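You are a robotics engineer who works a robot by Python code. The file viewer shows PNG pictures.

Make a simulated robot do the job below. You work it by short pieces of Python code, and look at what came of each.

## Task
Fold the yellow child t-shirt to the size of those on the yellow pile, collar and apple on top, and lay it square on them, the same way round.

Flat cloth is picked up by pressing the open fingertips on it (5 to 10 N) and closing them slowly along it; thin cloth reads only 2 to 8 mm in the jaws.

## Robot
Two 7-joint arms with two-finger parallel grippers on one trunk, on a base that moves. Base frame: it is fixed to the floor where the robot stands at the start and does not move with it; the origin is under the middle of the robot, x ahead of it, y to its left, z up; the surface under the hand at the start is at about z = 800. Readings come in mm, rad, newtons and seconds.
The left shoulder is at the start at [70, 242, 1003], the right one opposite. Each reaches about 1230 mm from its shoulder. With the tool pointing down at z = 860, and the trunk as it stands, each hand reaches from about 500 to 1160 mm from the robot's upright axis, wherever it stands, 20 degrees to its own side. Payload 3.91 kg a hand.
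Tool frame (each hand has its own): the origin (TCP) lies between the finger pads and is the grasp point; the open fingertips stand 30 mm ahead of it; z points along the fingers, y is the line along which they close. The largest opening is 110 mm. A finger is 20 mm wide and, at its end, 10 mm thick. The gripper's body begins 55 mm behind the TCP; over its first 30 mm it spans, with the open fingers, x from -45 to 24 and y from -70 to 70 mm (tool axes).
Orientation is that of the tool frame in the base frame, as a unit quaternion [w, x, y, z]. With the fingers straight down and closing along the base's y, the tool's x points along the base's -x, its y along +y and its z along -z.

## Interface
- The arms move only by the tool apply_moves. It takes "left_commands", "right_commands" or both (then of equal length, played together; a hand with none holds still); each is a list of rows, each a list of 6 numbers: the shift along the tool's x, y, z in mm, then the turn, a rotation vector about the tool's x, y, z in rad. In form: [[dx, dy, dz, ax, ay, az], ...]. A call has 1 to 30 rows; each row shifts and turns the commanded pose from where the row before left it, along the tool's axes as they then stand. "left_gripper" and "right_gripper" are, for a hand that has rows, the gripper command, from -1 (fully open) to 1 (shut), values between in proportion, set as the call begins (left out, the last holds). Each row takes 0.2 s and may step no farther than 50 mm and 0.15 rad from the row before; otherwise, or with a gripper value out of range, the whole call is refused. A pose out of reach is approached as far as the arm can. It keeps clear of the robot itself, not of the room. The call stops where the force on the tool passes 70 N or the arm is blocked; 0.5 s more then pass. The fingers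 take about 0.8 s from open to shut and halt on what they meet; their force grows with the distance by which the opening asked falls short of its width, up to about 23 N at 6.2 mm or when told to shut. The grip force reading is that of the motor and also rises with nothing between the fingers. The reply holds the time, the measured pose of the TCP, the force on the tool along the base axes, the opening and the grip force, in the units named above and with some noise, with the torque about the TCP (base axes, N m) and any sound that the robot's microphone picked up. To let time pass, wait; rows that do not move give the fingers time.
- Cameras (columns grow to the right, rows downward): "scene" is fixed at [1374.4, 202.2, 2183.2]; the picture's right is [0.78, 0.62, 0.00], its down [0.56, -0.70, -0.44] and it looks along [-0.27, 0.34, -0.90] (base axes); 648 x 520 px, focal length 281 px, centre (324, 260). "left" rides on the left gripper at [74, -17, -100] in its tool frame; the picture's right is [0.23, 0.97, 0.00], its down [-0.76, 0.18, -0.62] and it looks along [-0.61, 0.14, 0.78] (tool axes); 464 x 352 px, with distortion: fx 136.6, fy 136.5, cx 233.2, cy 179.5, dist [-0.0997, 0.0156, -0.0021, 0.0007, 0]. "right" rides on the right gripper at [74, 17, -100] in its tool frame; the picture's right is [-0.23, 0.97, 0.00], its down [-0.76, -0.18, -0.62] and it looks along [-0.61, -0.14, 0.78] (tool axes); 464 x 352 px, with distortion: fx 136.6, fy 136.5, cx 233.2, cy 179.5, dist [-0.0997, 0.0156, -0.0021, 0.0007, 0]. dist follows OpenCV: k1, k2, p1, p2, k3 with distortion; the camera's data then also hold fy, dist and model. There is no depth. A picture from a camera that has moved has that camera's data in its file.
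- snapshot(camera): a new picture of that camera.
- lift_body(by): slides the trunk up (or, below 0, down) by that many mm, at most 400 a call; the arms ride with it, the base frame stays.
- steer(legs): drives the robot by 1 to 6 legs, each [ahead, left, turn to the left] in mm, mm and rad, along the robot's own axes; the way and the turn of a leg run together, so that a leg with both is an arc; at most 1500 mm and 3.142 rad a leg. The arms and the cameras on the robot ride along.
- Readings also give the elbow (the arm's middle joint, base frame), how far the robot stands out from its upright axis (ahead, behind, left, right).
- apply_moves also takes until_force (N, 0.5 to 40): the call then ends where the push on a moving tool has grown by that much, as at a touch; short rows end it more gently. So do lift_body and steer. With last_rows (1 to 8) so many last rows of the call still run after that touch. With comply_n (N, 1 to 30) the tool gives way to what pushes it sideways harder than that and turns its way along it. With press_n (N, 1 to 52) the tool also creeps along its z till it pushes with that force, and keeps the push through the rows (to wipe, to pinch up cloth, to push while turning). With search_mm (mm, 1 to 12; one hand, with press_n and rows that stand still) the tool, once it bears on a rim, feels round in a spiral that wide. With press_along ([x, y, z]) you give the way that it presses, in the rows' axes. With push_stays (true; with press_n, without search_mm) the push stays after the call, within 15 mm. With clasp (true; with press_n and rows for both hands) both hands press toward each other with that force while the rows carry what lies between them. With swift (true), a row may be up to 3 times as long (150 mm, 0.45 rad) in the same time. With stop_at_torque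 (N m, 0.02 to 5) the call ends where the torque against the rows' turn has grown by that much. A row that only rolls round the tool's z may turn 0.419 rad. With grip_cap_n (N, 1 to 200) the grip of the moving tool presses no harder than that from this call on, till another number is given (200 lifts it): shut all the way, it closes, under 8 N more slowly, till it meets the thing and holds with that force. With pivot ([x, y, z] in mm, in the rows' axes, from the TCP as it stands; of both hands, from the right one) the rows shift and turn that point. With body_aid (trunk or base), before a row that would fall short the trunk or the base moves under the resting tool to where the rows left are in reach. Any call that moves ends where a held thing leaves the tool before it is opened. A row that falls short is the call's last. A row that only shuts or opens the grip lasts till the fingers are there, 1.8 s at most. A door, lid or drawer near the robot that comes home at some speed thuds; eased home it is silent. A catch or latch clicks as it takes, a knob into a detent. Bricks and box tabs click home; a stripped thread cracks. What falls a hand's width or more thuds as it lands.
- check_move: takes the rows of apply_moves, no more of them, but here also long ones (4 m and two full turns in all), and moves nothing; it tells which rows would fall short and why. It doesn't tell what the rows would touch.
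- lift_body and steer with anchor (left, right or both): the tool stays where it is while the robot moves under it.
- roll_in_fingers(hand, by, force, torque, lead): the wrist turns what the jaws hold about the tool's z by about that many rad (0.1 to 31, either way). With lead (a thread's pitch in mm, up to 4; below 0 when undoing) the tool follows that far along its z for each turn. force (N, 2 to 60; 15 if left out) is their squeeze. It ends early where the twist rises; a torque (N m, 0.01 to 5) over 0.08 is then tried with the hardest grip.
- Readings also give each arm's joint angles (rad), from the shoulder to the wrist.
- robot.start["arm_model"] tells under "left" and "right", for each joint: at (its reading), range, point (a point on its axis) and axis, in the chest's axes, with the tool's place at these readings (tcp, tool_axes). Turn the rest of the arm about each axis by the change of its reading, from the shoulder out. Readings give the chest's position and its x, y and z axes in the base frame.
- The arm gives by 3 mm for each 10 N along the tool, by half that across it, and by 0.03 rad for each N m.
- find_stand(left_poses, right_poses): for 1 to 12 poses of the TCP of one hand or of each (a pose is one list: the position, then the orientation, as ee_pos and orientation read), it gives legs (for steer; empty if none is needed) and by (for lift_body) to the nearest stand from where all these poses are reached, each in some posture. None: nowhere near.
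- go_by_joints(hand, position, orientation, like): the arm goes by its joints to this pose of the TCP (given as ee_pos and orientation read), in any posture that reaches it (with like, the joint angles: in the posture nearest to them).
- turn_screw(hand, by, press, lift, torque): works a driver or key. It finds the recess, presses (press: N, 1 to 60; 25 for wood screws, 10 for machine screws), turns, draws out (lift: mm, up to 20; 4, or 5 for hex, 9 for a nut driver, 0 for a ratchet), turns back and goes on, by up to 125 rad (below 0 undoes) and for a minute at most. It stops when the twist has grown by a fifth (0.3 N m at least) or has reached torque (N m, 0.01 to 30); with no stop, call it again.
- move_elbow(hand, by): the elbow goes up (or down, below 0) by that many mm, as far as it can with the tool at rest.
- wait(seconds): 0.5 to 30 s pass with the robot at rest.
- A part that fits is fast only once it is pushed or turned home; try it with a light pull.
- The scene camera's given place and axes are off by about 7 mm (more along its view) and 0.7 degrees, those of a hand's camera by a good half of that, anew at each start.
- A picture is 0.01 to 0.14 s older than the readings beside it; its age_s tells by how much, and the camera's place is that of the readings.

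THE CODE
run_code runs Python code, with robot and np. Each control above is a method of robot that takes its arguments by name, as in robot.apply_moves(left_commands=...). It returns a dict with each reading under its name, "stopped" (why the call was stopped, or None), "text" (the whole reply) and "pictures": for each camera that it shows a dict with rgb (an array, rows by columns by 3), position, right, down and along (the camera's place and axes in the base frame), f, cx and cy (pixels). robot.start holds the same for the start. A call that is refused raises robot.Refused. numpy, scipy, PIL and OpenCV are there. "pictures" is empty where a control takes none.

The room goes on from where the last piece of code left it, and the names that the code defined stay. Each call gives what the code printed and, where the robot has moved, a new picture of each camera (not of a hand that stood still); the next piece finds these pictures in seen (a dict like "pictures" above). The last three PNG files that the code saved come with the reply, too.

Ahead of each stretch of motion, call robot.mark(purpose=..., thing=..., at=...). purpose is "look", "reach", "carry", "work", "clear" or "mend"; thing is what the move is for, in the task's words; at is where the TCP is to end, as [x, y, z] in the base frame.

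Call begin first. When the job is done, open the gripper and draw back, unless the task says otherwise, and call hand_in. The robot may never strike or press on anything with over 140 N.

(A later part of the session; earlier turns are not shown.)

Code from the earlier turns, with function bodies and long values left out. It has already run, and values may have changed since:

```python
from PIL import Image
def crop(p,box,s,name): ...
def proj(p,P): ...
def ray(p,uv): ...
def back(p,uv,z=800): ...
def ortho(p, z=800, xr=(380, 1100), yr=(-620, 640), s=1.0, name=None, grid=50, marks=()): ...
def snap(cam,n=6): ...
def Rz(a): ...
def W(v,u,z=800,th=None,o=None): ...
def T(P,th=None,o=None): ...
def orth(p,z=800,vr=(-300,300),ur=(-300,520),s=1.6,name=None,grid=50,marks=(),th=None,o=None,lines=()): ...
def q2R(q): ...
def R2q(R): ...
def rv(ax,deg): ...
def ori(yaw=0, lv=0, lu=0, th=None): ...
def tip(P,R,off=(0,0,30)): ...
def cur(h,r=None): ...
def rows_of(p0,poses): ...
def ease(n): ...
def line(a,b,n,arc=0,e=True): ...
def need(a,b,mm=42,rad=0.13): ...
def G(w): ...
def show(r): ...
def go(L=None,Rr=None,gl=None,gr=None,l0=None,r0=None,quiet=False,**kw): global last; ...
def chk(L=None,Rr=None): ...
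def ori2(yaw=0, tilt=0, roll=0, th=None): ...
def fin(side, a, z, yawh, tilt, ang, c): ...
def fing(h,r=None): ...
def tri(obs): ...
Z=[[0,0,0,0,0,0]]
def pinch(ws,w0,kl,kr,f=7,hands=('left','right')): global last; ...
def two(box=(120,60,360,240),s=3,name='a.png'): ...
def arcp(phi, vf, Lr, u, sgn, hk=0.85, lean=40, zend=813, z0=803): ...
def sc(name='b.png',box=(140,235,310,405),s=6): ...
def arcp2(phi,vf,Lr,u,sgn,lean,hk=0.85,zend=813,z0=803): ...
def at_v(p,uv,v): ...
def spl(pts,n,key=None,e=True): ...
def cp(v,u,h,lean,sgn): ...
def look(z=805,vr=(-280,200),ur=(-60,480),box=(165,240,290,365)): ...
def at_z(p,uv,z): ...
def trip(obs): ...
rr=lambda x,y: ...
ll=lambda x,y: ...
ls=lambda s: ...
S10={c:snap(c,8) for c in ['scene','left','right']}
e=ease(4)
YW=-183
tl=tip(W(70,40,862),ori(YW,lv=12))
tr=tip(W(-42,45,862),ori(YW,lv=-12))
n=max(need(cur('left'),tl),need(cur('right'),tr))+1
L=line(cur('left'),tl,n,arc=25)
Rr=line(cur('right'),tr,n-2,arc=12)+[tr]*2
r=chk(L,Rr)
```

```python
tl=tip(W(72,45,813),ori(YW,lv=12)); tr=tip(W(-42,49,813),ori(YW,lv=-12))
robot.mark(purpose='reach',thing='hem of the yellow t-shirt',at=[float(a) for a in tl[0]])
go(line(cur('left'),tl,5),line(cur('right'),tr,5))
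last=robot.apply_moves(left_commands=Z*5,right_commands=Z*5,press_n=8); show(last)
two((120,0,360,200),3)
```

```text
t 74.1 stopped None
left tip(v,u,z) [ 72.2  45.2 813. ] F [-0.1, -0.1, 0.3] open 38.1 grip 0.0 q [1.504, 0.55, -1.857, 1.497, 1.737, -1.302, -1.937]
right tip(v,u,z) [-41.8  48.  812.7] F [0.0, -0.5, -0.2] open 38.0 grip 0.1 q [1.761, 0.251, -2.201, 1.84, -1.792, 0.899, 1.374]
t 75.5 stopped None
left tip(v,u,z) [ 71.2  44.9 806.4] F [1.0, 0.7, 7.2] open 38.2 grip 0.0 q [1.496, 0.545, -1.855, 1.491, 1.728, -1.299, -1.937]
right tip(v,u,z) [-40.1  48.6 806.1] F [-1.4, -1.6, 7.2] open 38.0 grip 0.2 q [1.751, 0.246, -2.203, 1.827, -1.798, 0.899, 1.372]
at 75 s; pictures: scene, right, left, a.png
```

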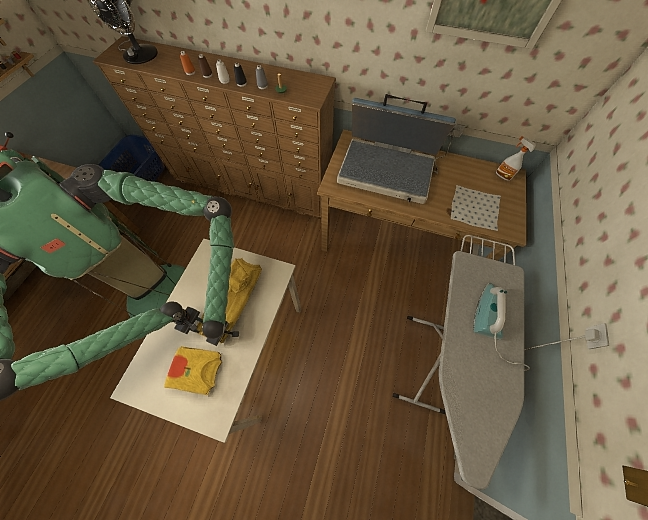

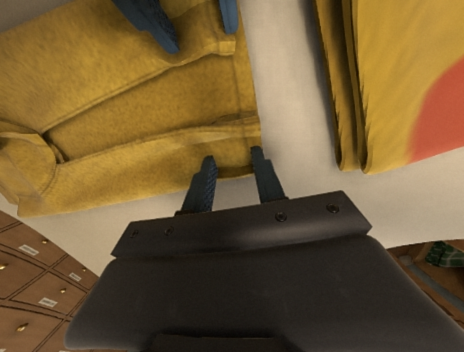

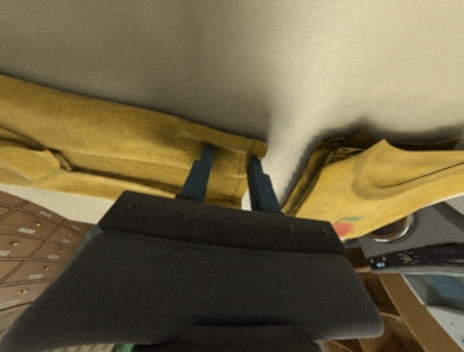

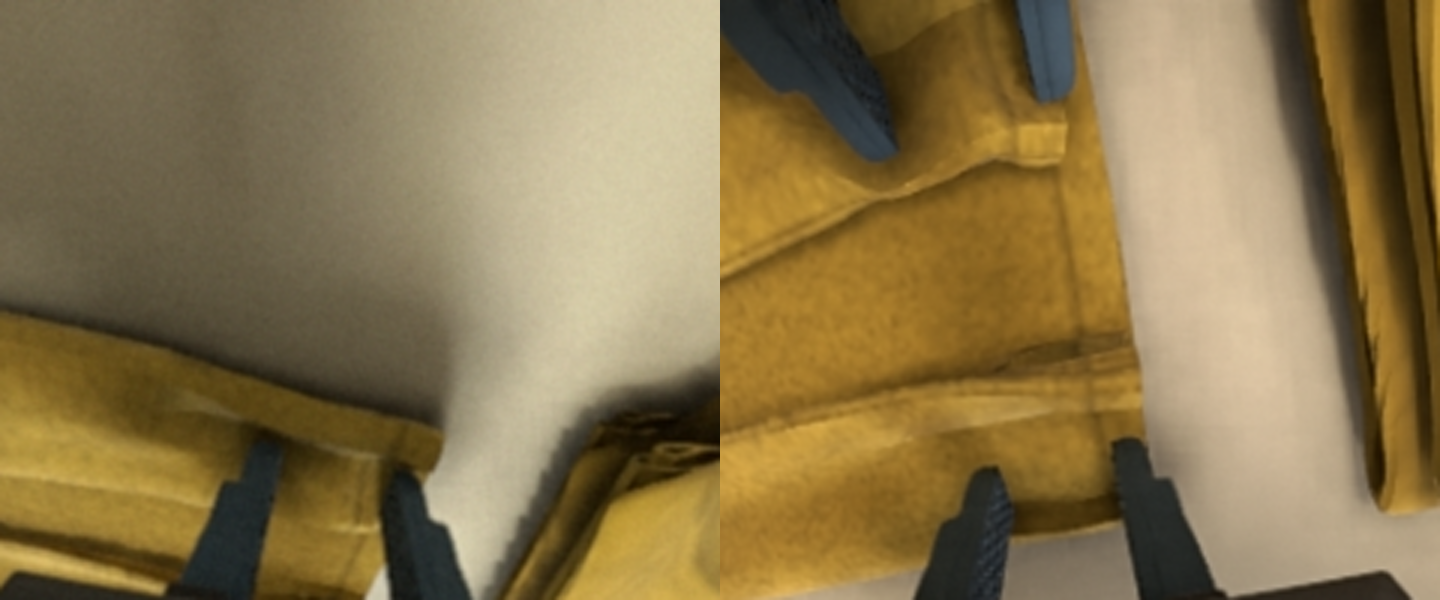

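```python
robot.mark(purpose='work',thing='pinch up the hem of the yellow t-shirt',at=last['left_ee_pos'])
pinch([29,20,0],38,-0.85,-0.85,f=8); show(last)
two((120,0,360,200),3)
```

```text
29 [(28.2, 0.0, [1.6, -2.1, 8.1], 835.6), (28.2, 0.7, [0.0, -2.4, 7.5], 835.4)] 76.3 None
20 [(18.4, 0.7, [0.2, -1.5, 8.5], 835.5), (17.7, 0.9, [0.3, -1.6, 8.8], 835.3)] 77.2 None
0 [(4.2, 22.4, [-0.3, -2.6, 8.2], 835.7), (6.7, 14.0, [-0.1, -2.9, 7.7], 835.7)] 78.3 None
t 78.3 stopped None
left tip(v,u,z) [ 71.5  58.5 806.4] F [-0.3, -2.6, 8.2] open 4.2 grip 22.4 q [1.492, 0.571, -1.852, 1.508, 1.726, -1.299, -1.951]
right tip(v,u,z) [-39.1  62.4 806.4] F [-0.1, -2.9, 7.7] open 6.7 grip 14.0 q [1.744, 0.225, -2.192, 1.822, -1.803, 0.909, 1.395]
at 79 s; pictures: scene, right, left, a.png
```

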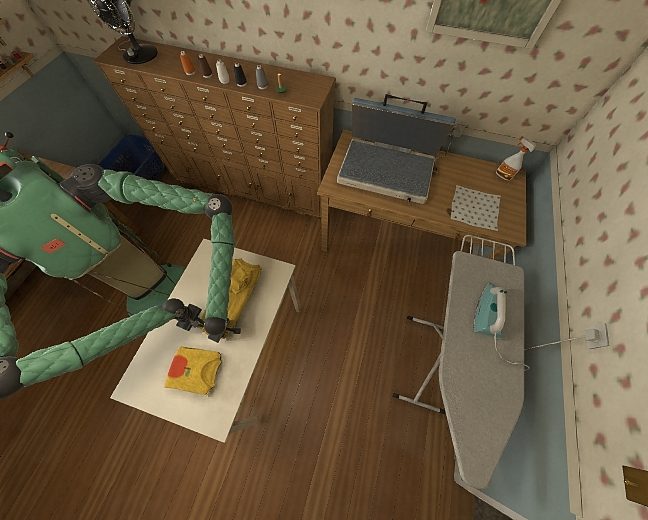

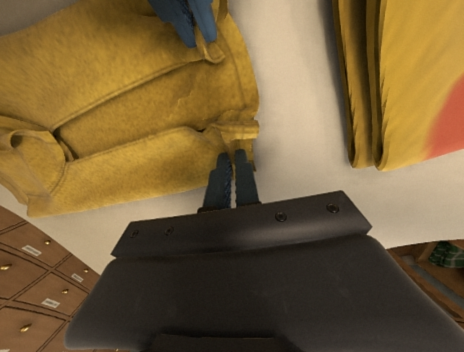

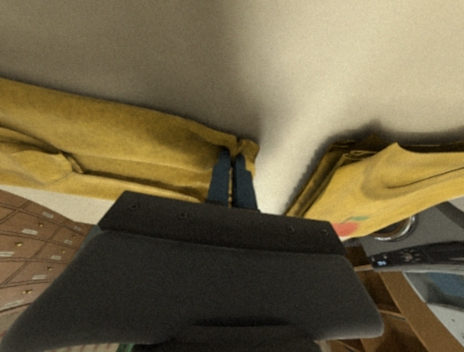

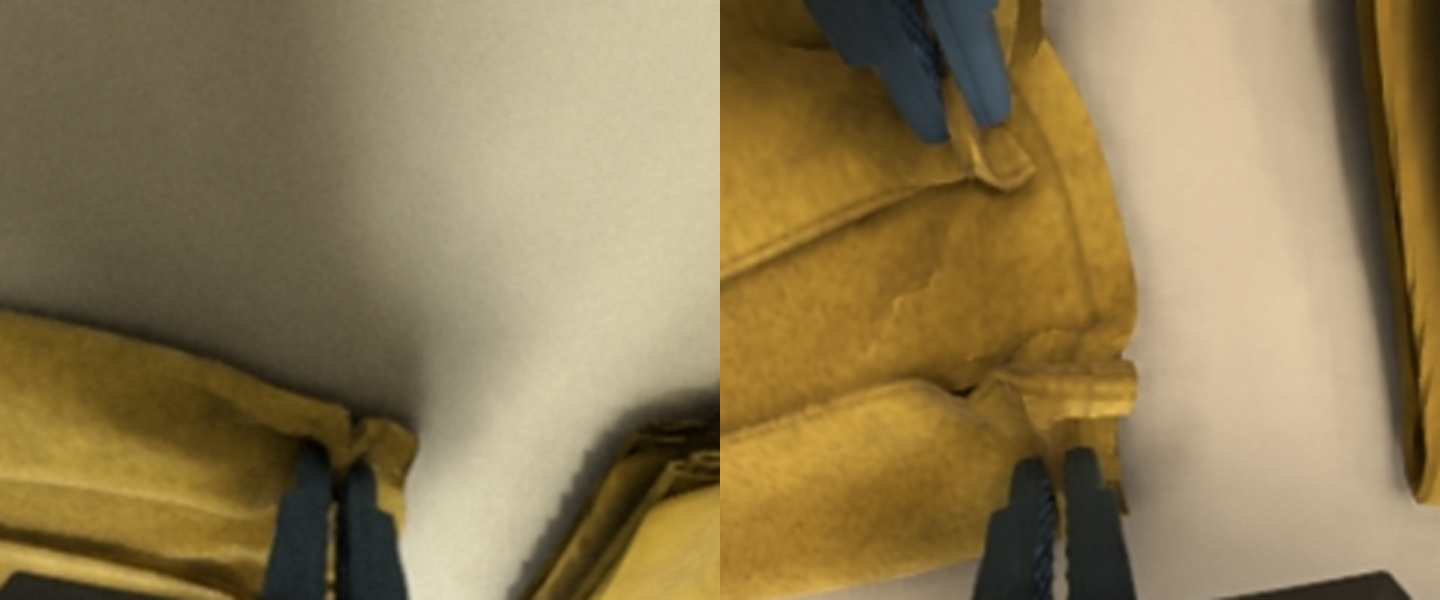

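```python
def hp(u,h,lu,dv):
    return tip(W(71.5+dv,u-2,806+h),ori(YW,lv=12,lu=lu)), tip(W(-39.5+dv,u+2,806+h),ori(YW,lv=-12,lu=lu))
n=9; e=ease(n)
PP=[hp(u,h,20*s,8*s) for (u,h),s in zip(spl([(60,0),(130,76),(208,140)],n),e)]
L=[a for a,b in PP]; Rr=[b for a,b in PP]
robot.mark(purpose='work',thing='fold the hem of the yellow t-shirt up to the collar',at=[float(a) for a in hp(378,28,38,15)[0][0]])
P2=[hp(280,120,28,11),hp(378,28,38,15),hp(430,50,38,15)]
r=chk(L+[a for a,b in P2],Rr+[b for a,b in P2])
go(L,Rr,gl=0,gr=0); p=look(vr=(-250,200)); two((0,0,464,220),2,'c.png')
```

```text
right hand would fall short: row 11, 12 (row 11: the arm would meet the robot's body; short by 22.0 mm and 0.035 rad; no clear posture reaches the last pose from here; it does with the base 0.0 mm ahead and 100.0 to the left; it does with the tool turned by [0.471, 0.227, 0.105] rad about the base axes; with body_aid the robot looks for a place from which the rows are in reach)
t 82.1 stopped None
left tip(v,u,z) [ 77.7 206.5 942.6] F [-0.1, -0.2, 0.3] open 4.0 grip 23.0 q [1.524, 0.983, -1.686, 1.77, 1.857, -1.206, -2.168]
right tip(v,u,z) [-32.1 209.9 944.2] F [-0.5, 0.0, 0.1] open 5.0 grip 23.3 q [1.916, -0.113, -2.084, 1.712, -1.571, 1.288, 1.429]
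at 84 s; pictures: scene, right, left, b.png, a.png, c.png
```

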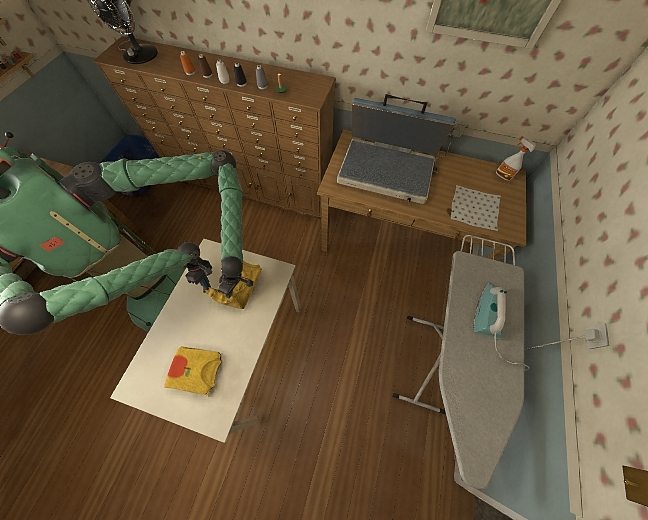

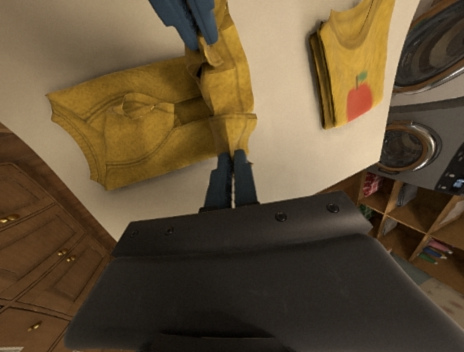

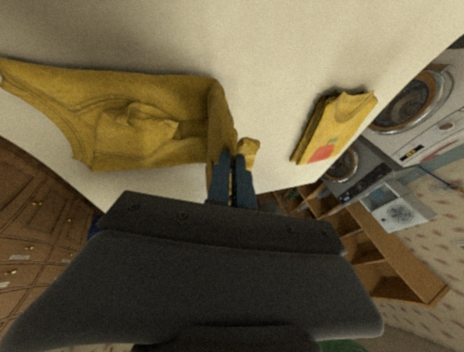

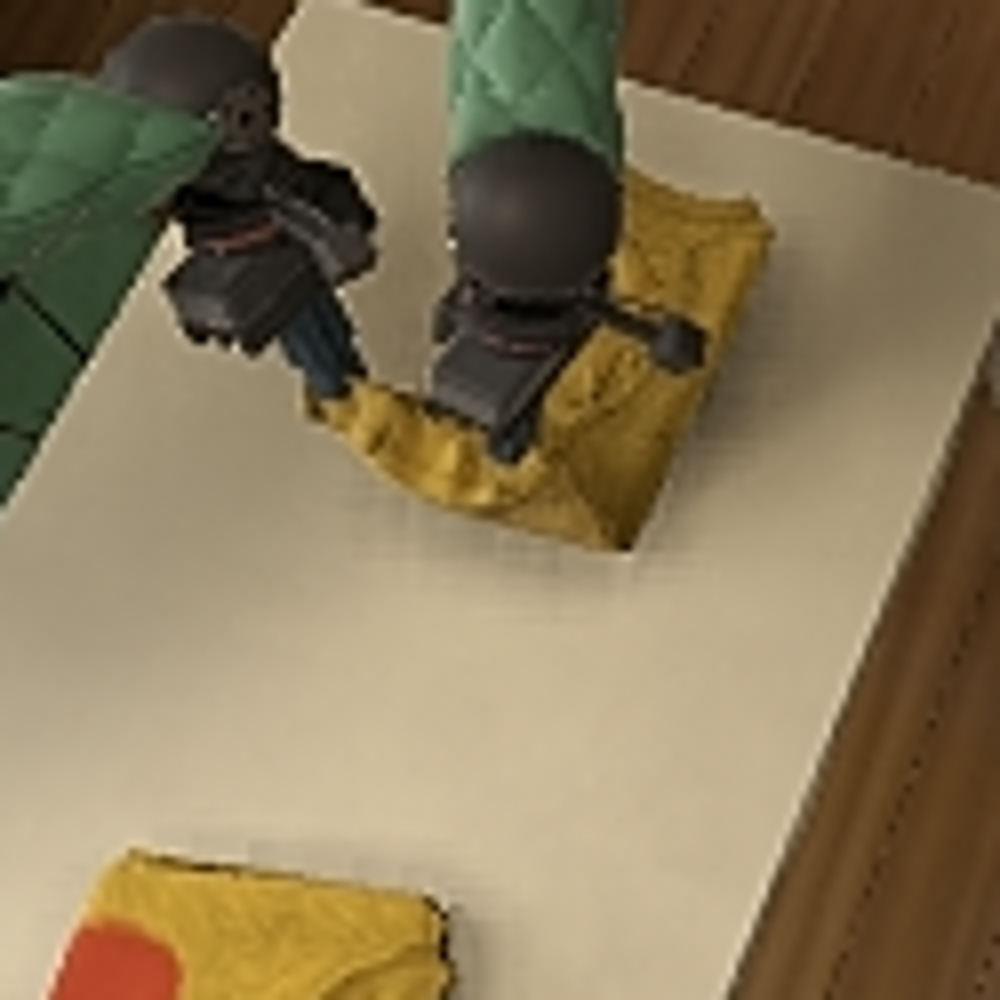

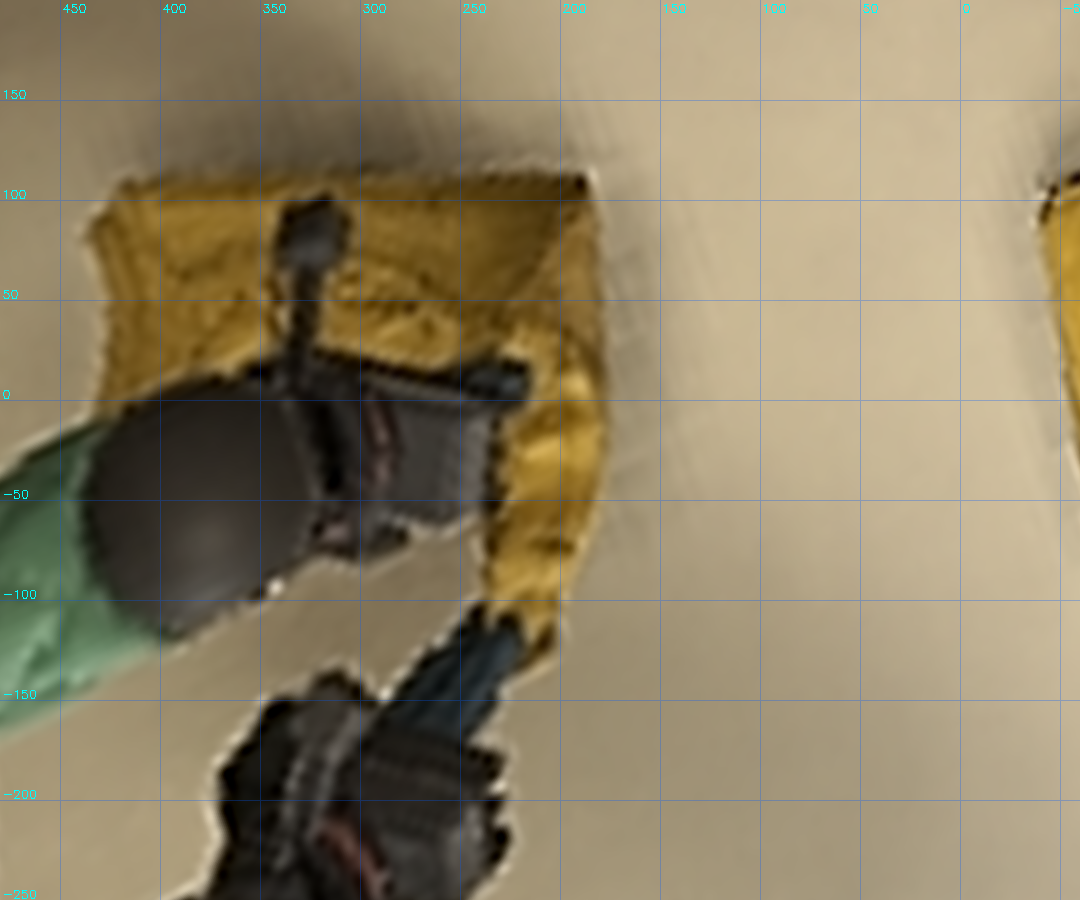

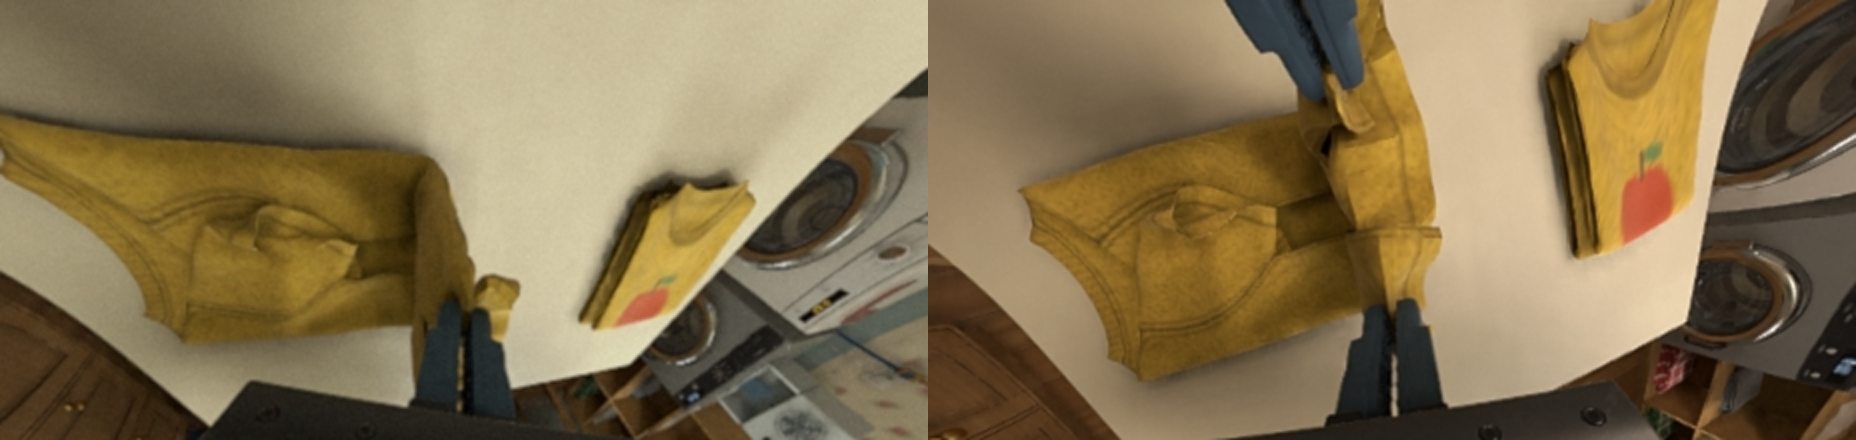

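```python
def hp2(u,h,lul,lur,dv):
    return tip(W(71.5+dv,u-2,806+h),ori(YW,lv=12,lu=lul)), tip(W(-39.5+dv,u+2,806+h),ori(YW,lv=-12,lu=lur))
for lr in (32,28,24):
    P2=[hp2(280,120,28,24,11),hp2(378,28,40,lr,15),hp2(392,28,40,lr,15),hp2(410,55,38,lr-3,15)]
    print(lr); chk([a for a,b in P2],[b for a,b in P2])
S13={c:snap(c,6) for c in ['scene','left','right']}
crop(S13['right'],(140,0,300,200),5,'a.png')
orth(S13['right'],z=805,vr=(-100,150),ur=(120,480),s=3,name='b.png',grid=25)
```

```text
32
right hand would fall short: row 3, 4 (row 3: the arm would meet the robot's body; short by 14.0 mm and 0.0 rad; no clear posture reaches the last pose from here; it does with the base 71.0 mm ahead and 71.0 to the left; it does with the tool turned by [0.227, 0.105, 0.052] rad about the base axes; with body_aid the robot looks for a place from which the rows are in reach)
28
every row is in reach
24
every row is in reach
at 85 s; pictures: scene, a.png, b.png
```

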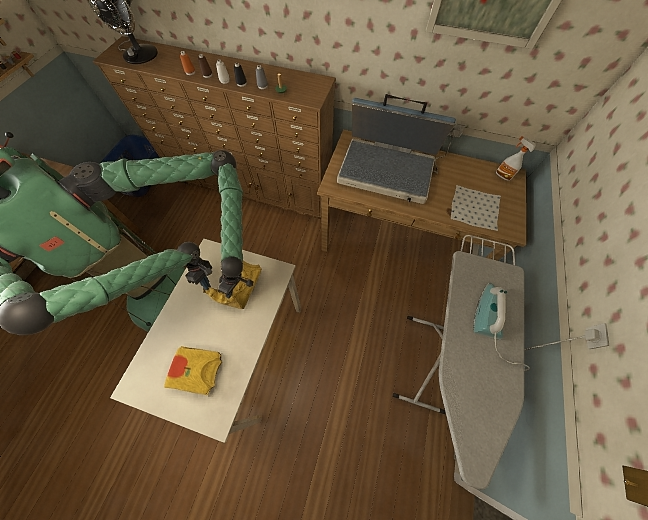

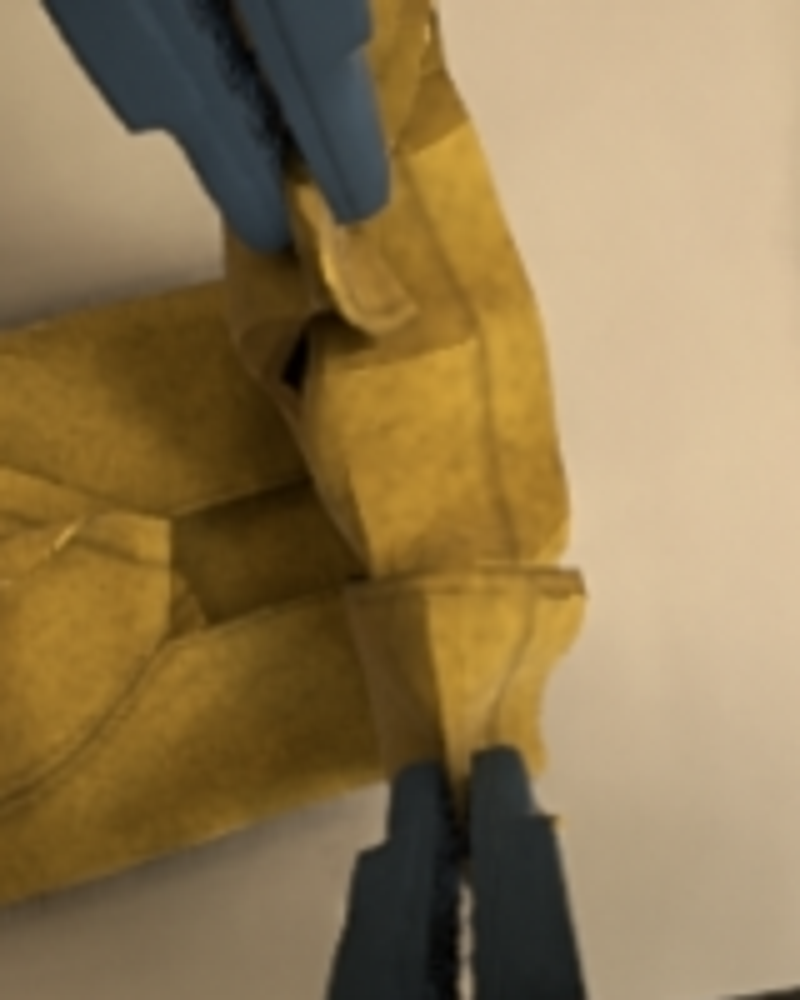

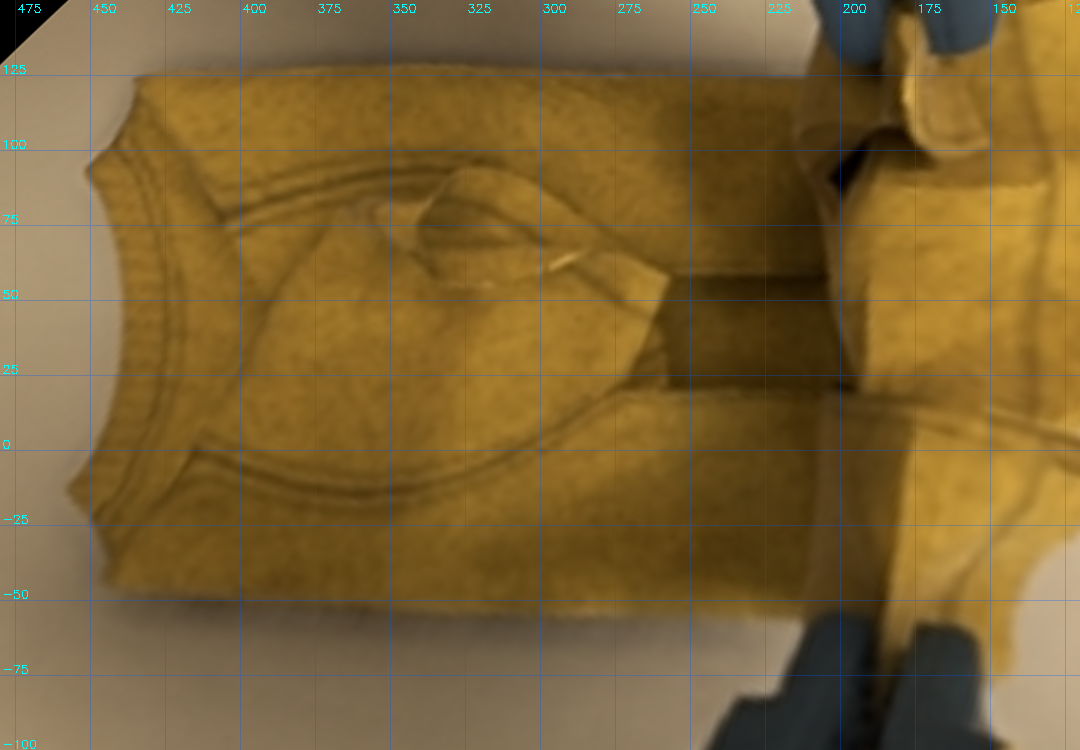

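```python
n=10; e=ease(n)
PP=[hp2(u,h,20+20*s,20+8*s,7+10*s) for (u,h),s in zip(spl([(208,138),(272,124),(330,74),(376,28)],n),e)]
L=[a for a,b in PP]; Rr=[b for a,b in PP]
robot.mark(purpose='work',thing='fold the hem of the yellow t-shirt up to the collar',at=[float(a) for a in L[-1][0]])
r=chk(L,Rr)
if 'every row' in r['text']:
    go(L,Rr); p=look(vr=(-250,200)); two((0,0,464,220),2,'c.png')
```

```text
every row is in reach
t 87.3 stopped None
left tip(v,u,z) [ 88.8 374.  834. ] F [-0.1, 0.0, 0.8] open 3.8 grip 23.1 q [1.262, 1.241, -1.621, 1.677, 2.182, -0.997, -2.812]
right tip(v,u,z) [-22.2 378.4 835.3] F [-0.1, -0.3, -0.2] open 4.8 grip 23.1 q [1.529, -0.391, -1.951, 1.323, -1.834, 1.632, 1.408]
at 87 s; pictures: scene, right, left, b.png, a.png, c.png
```

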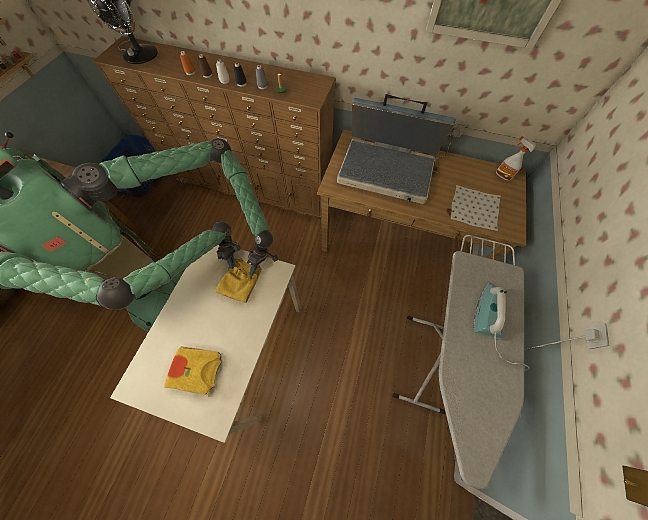

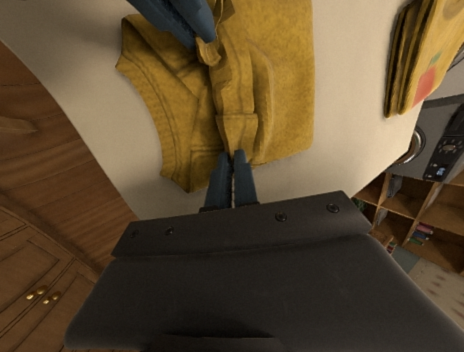

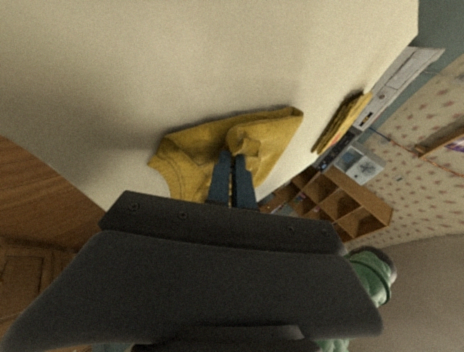

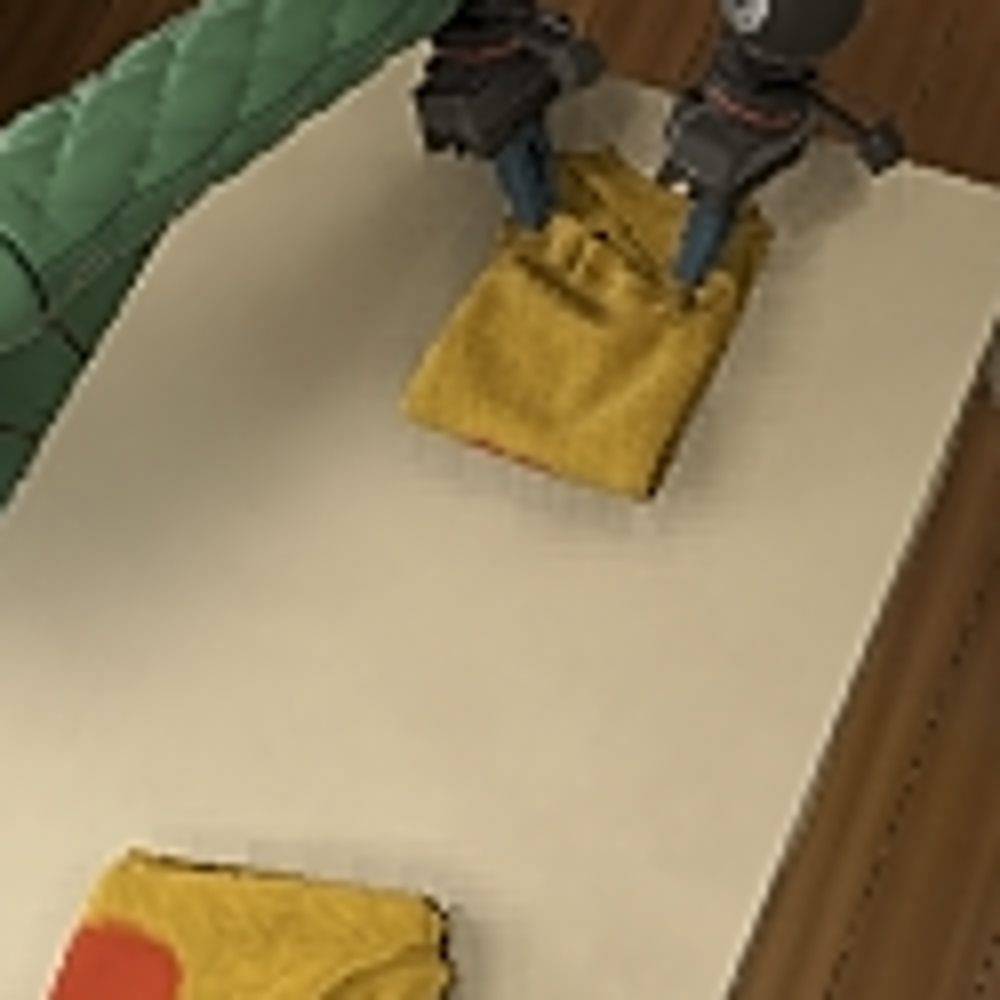

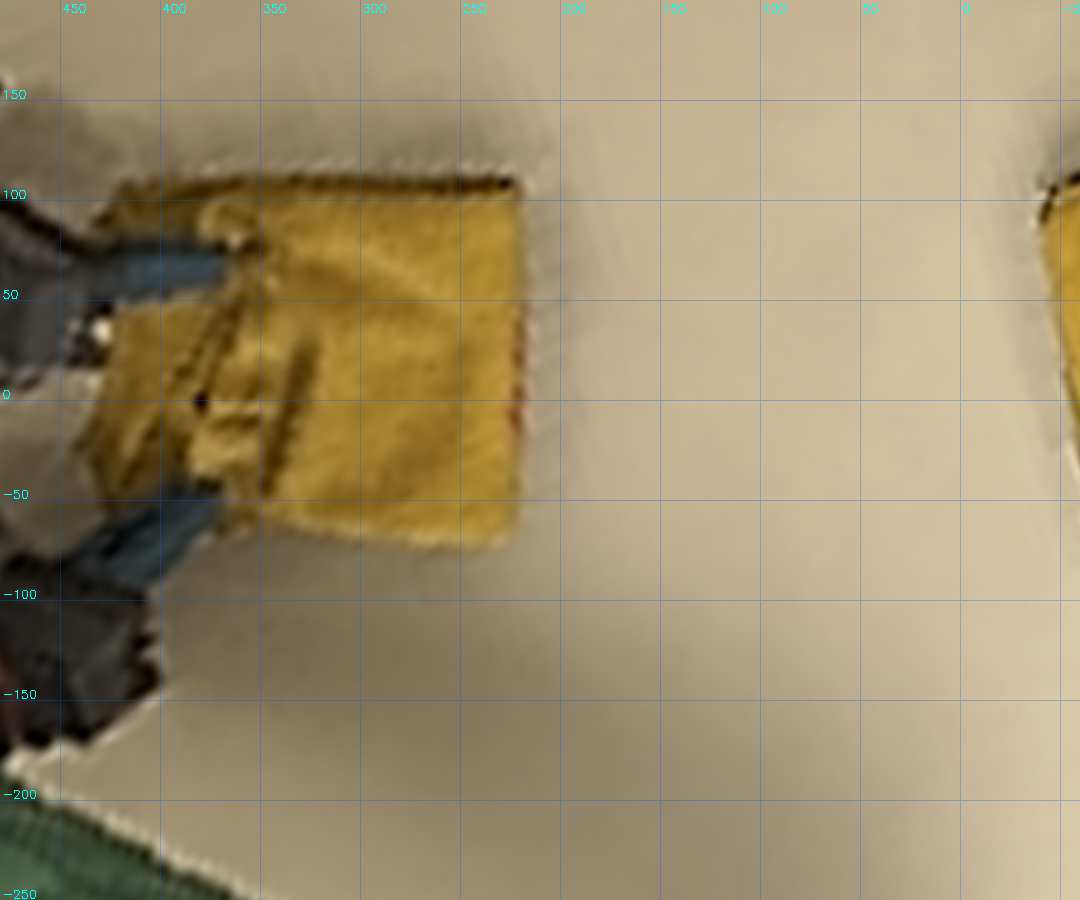

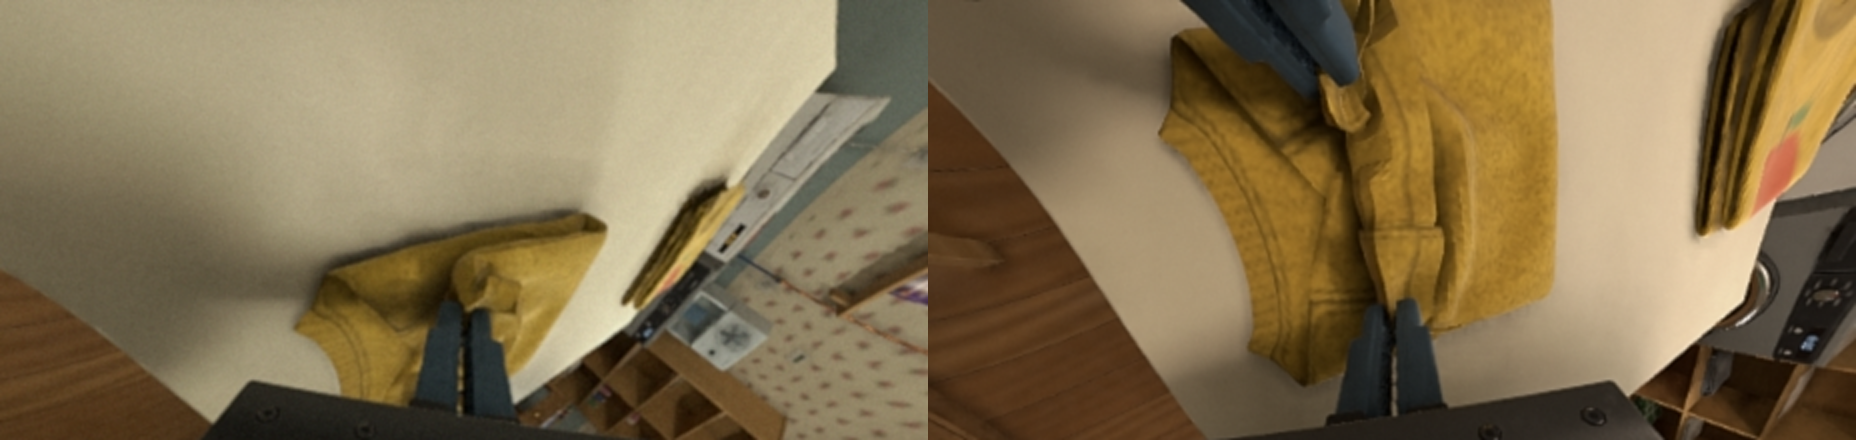

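```python
e=ease(4)
PP=[hp2(376+20*s,28-2*s,40,28-2*s,17+1*s) for s in e]
L=[a for a,b in PP]; Rr=[b for a,b in PP]
robot.mark(purpose='work',thing='fold the hem of the yellow t-shirt up to the collar',at=[float(a) for a in L[-1][0]])
r=chk(L,Rr)
if 'every row' in r['text']:
    go(L,Rr); p=look(vr=(-150,200),ur=(120,520)); two((100,0,364,220),3,'c.png')
```

```text
every row is in reach
t 88.6 stopped None
left tip(v,u,z) [ 89.6 394.  832.3] F [-0.2, -0.1, 0.8] open 3.8 grip 23.2 q [1.253, 1.264, -1.618, 1.669, 2.194, -1.007, -2.836]
right tip(v,u,z) [-21.3 397.7 831.1] F [-0.3, 0.1, 0.2] open 4.8 grip 23.0 q [1.456, -0.398, -1.885, 1.283, -1.911, 1.684, 1.389]
at 89 s; pictures: scene, right, left, b.png, a.png, c.png
```

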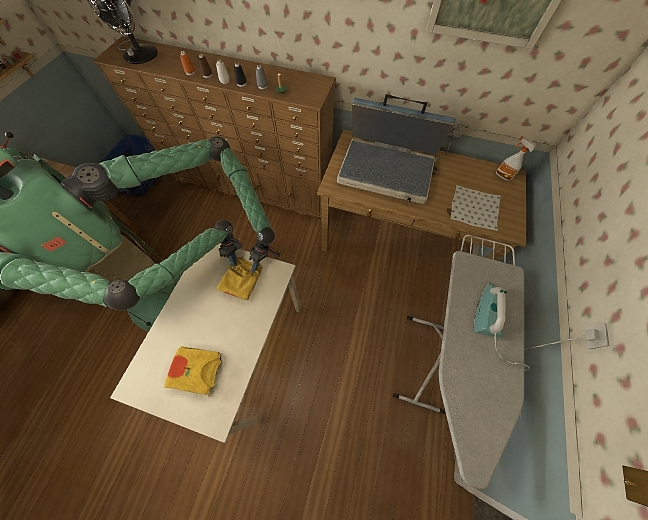

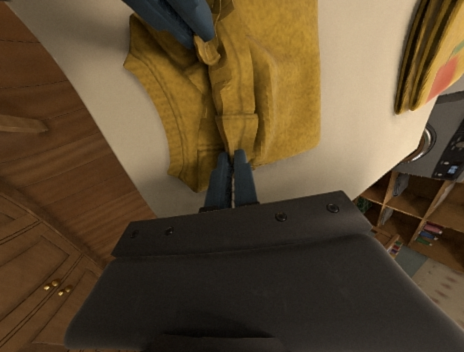

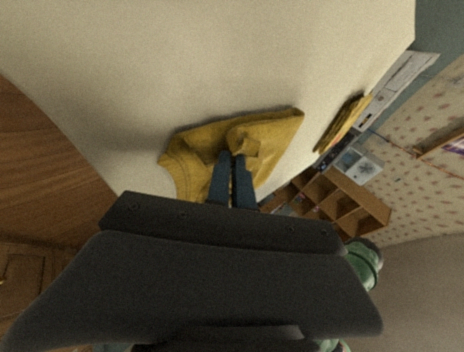

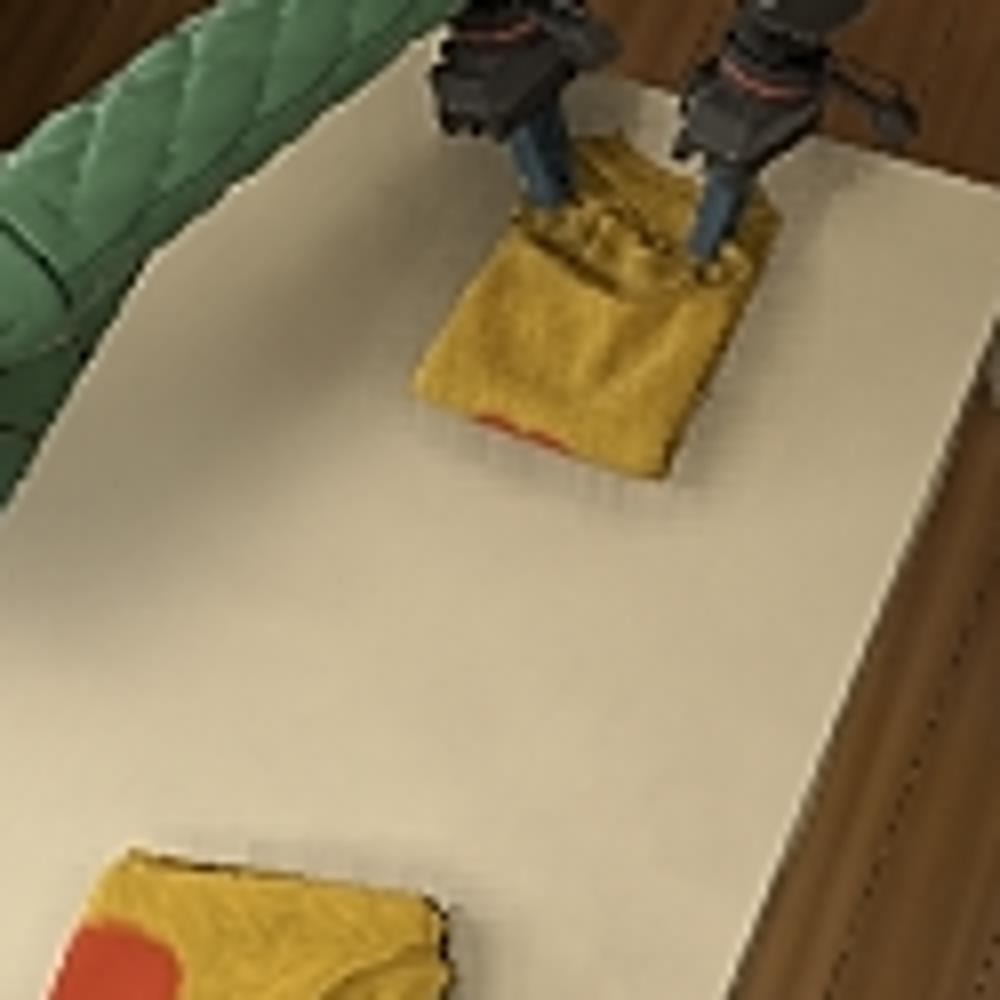

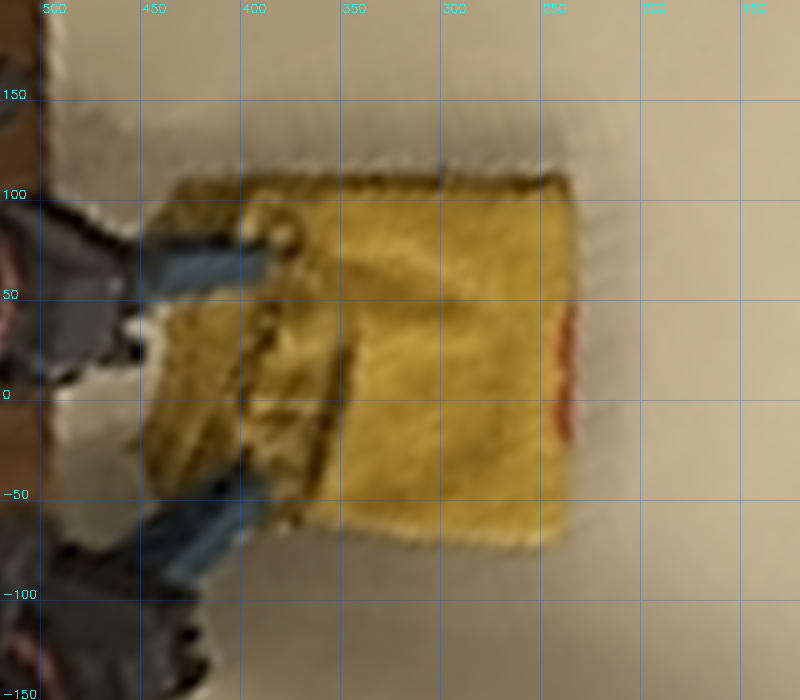

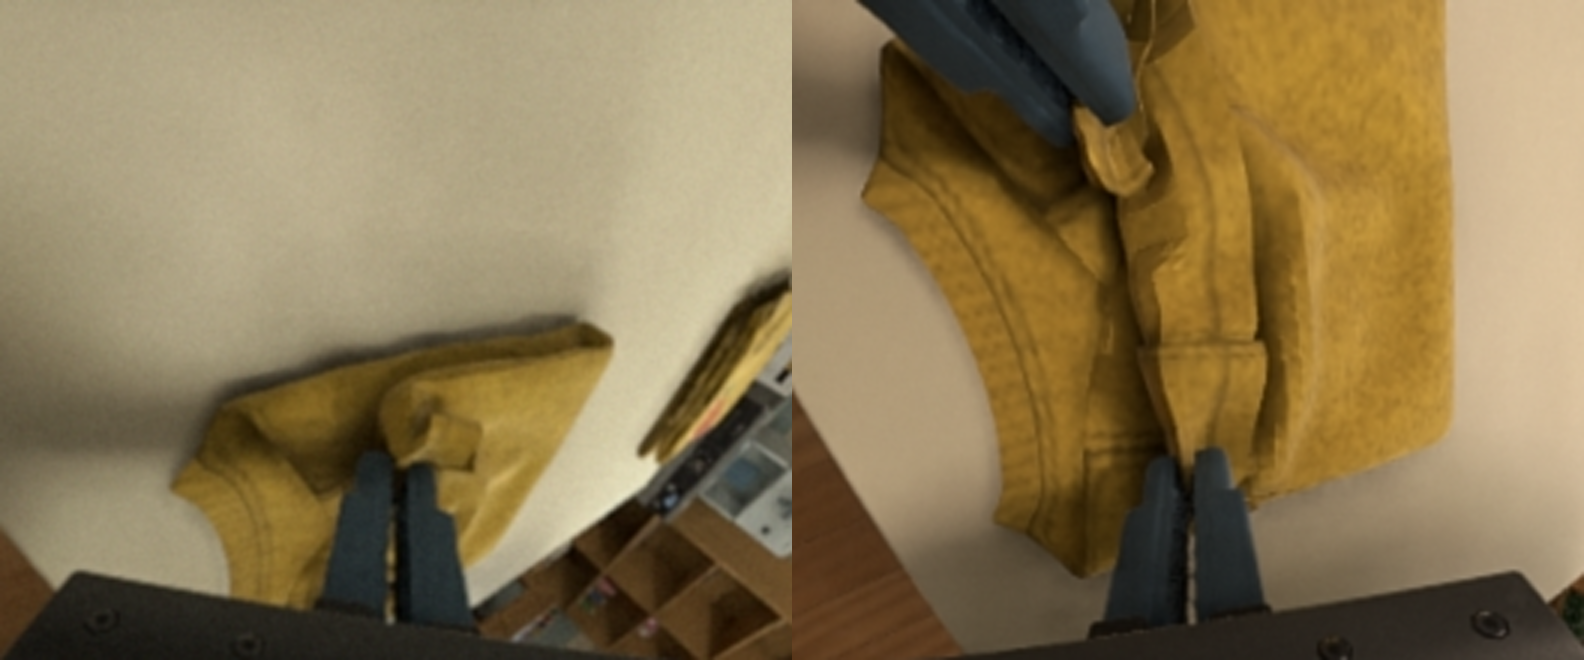

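```python
PP=[hp2(u,h,ll_,lr_,18) for u,h,ll_,lr_ in [(396,27,40,26),(397,28,40,26),(400,30,40,25),(410,33,39,22),(424,42,36,17),(432,62,32,12),(432,85,26,8)]]
L=[a for a,b in PP]; Rr=[b for a,b in PP]
robot.mark(purpose='clear',thing='hem of the yellow t-shirt',at=[float(a) for a in L[-1][0]])
r=chk(L,Rr)
if 'every row' in r['text']:
    go(L,Rr,gl=30,gr=30); p=look(vr=(-150,200),ur=(120,520)); two((100,0,364,220),3,'c.png')
```

```text
every row is in reach
t 90.5 stopped None
left tip(v,u,z) [ 89.7 430.1 891.2] F [0.5, -0.2, 0.7] open 29.8 grip 0.1 q [1.368, 1.3, -1.604, 1.733, 1.967, -1.211, -2.581]
right tip(v,u,z) [-21.7 433.8 891.5] F [-0.1, -0.1, 0.1] open 29.8 grip 0.2 q [1.461, -0.309, -1.721, 1.398, -1.897, 1.529, 1.424]
at 90 s; pictures: scene, right, left, b.png, a.png, c.png
```

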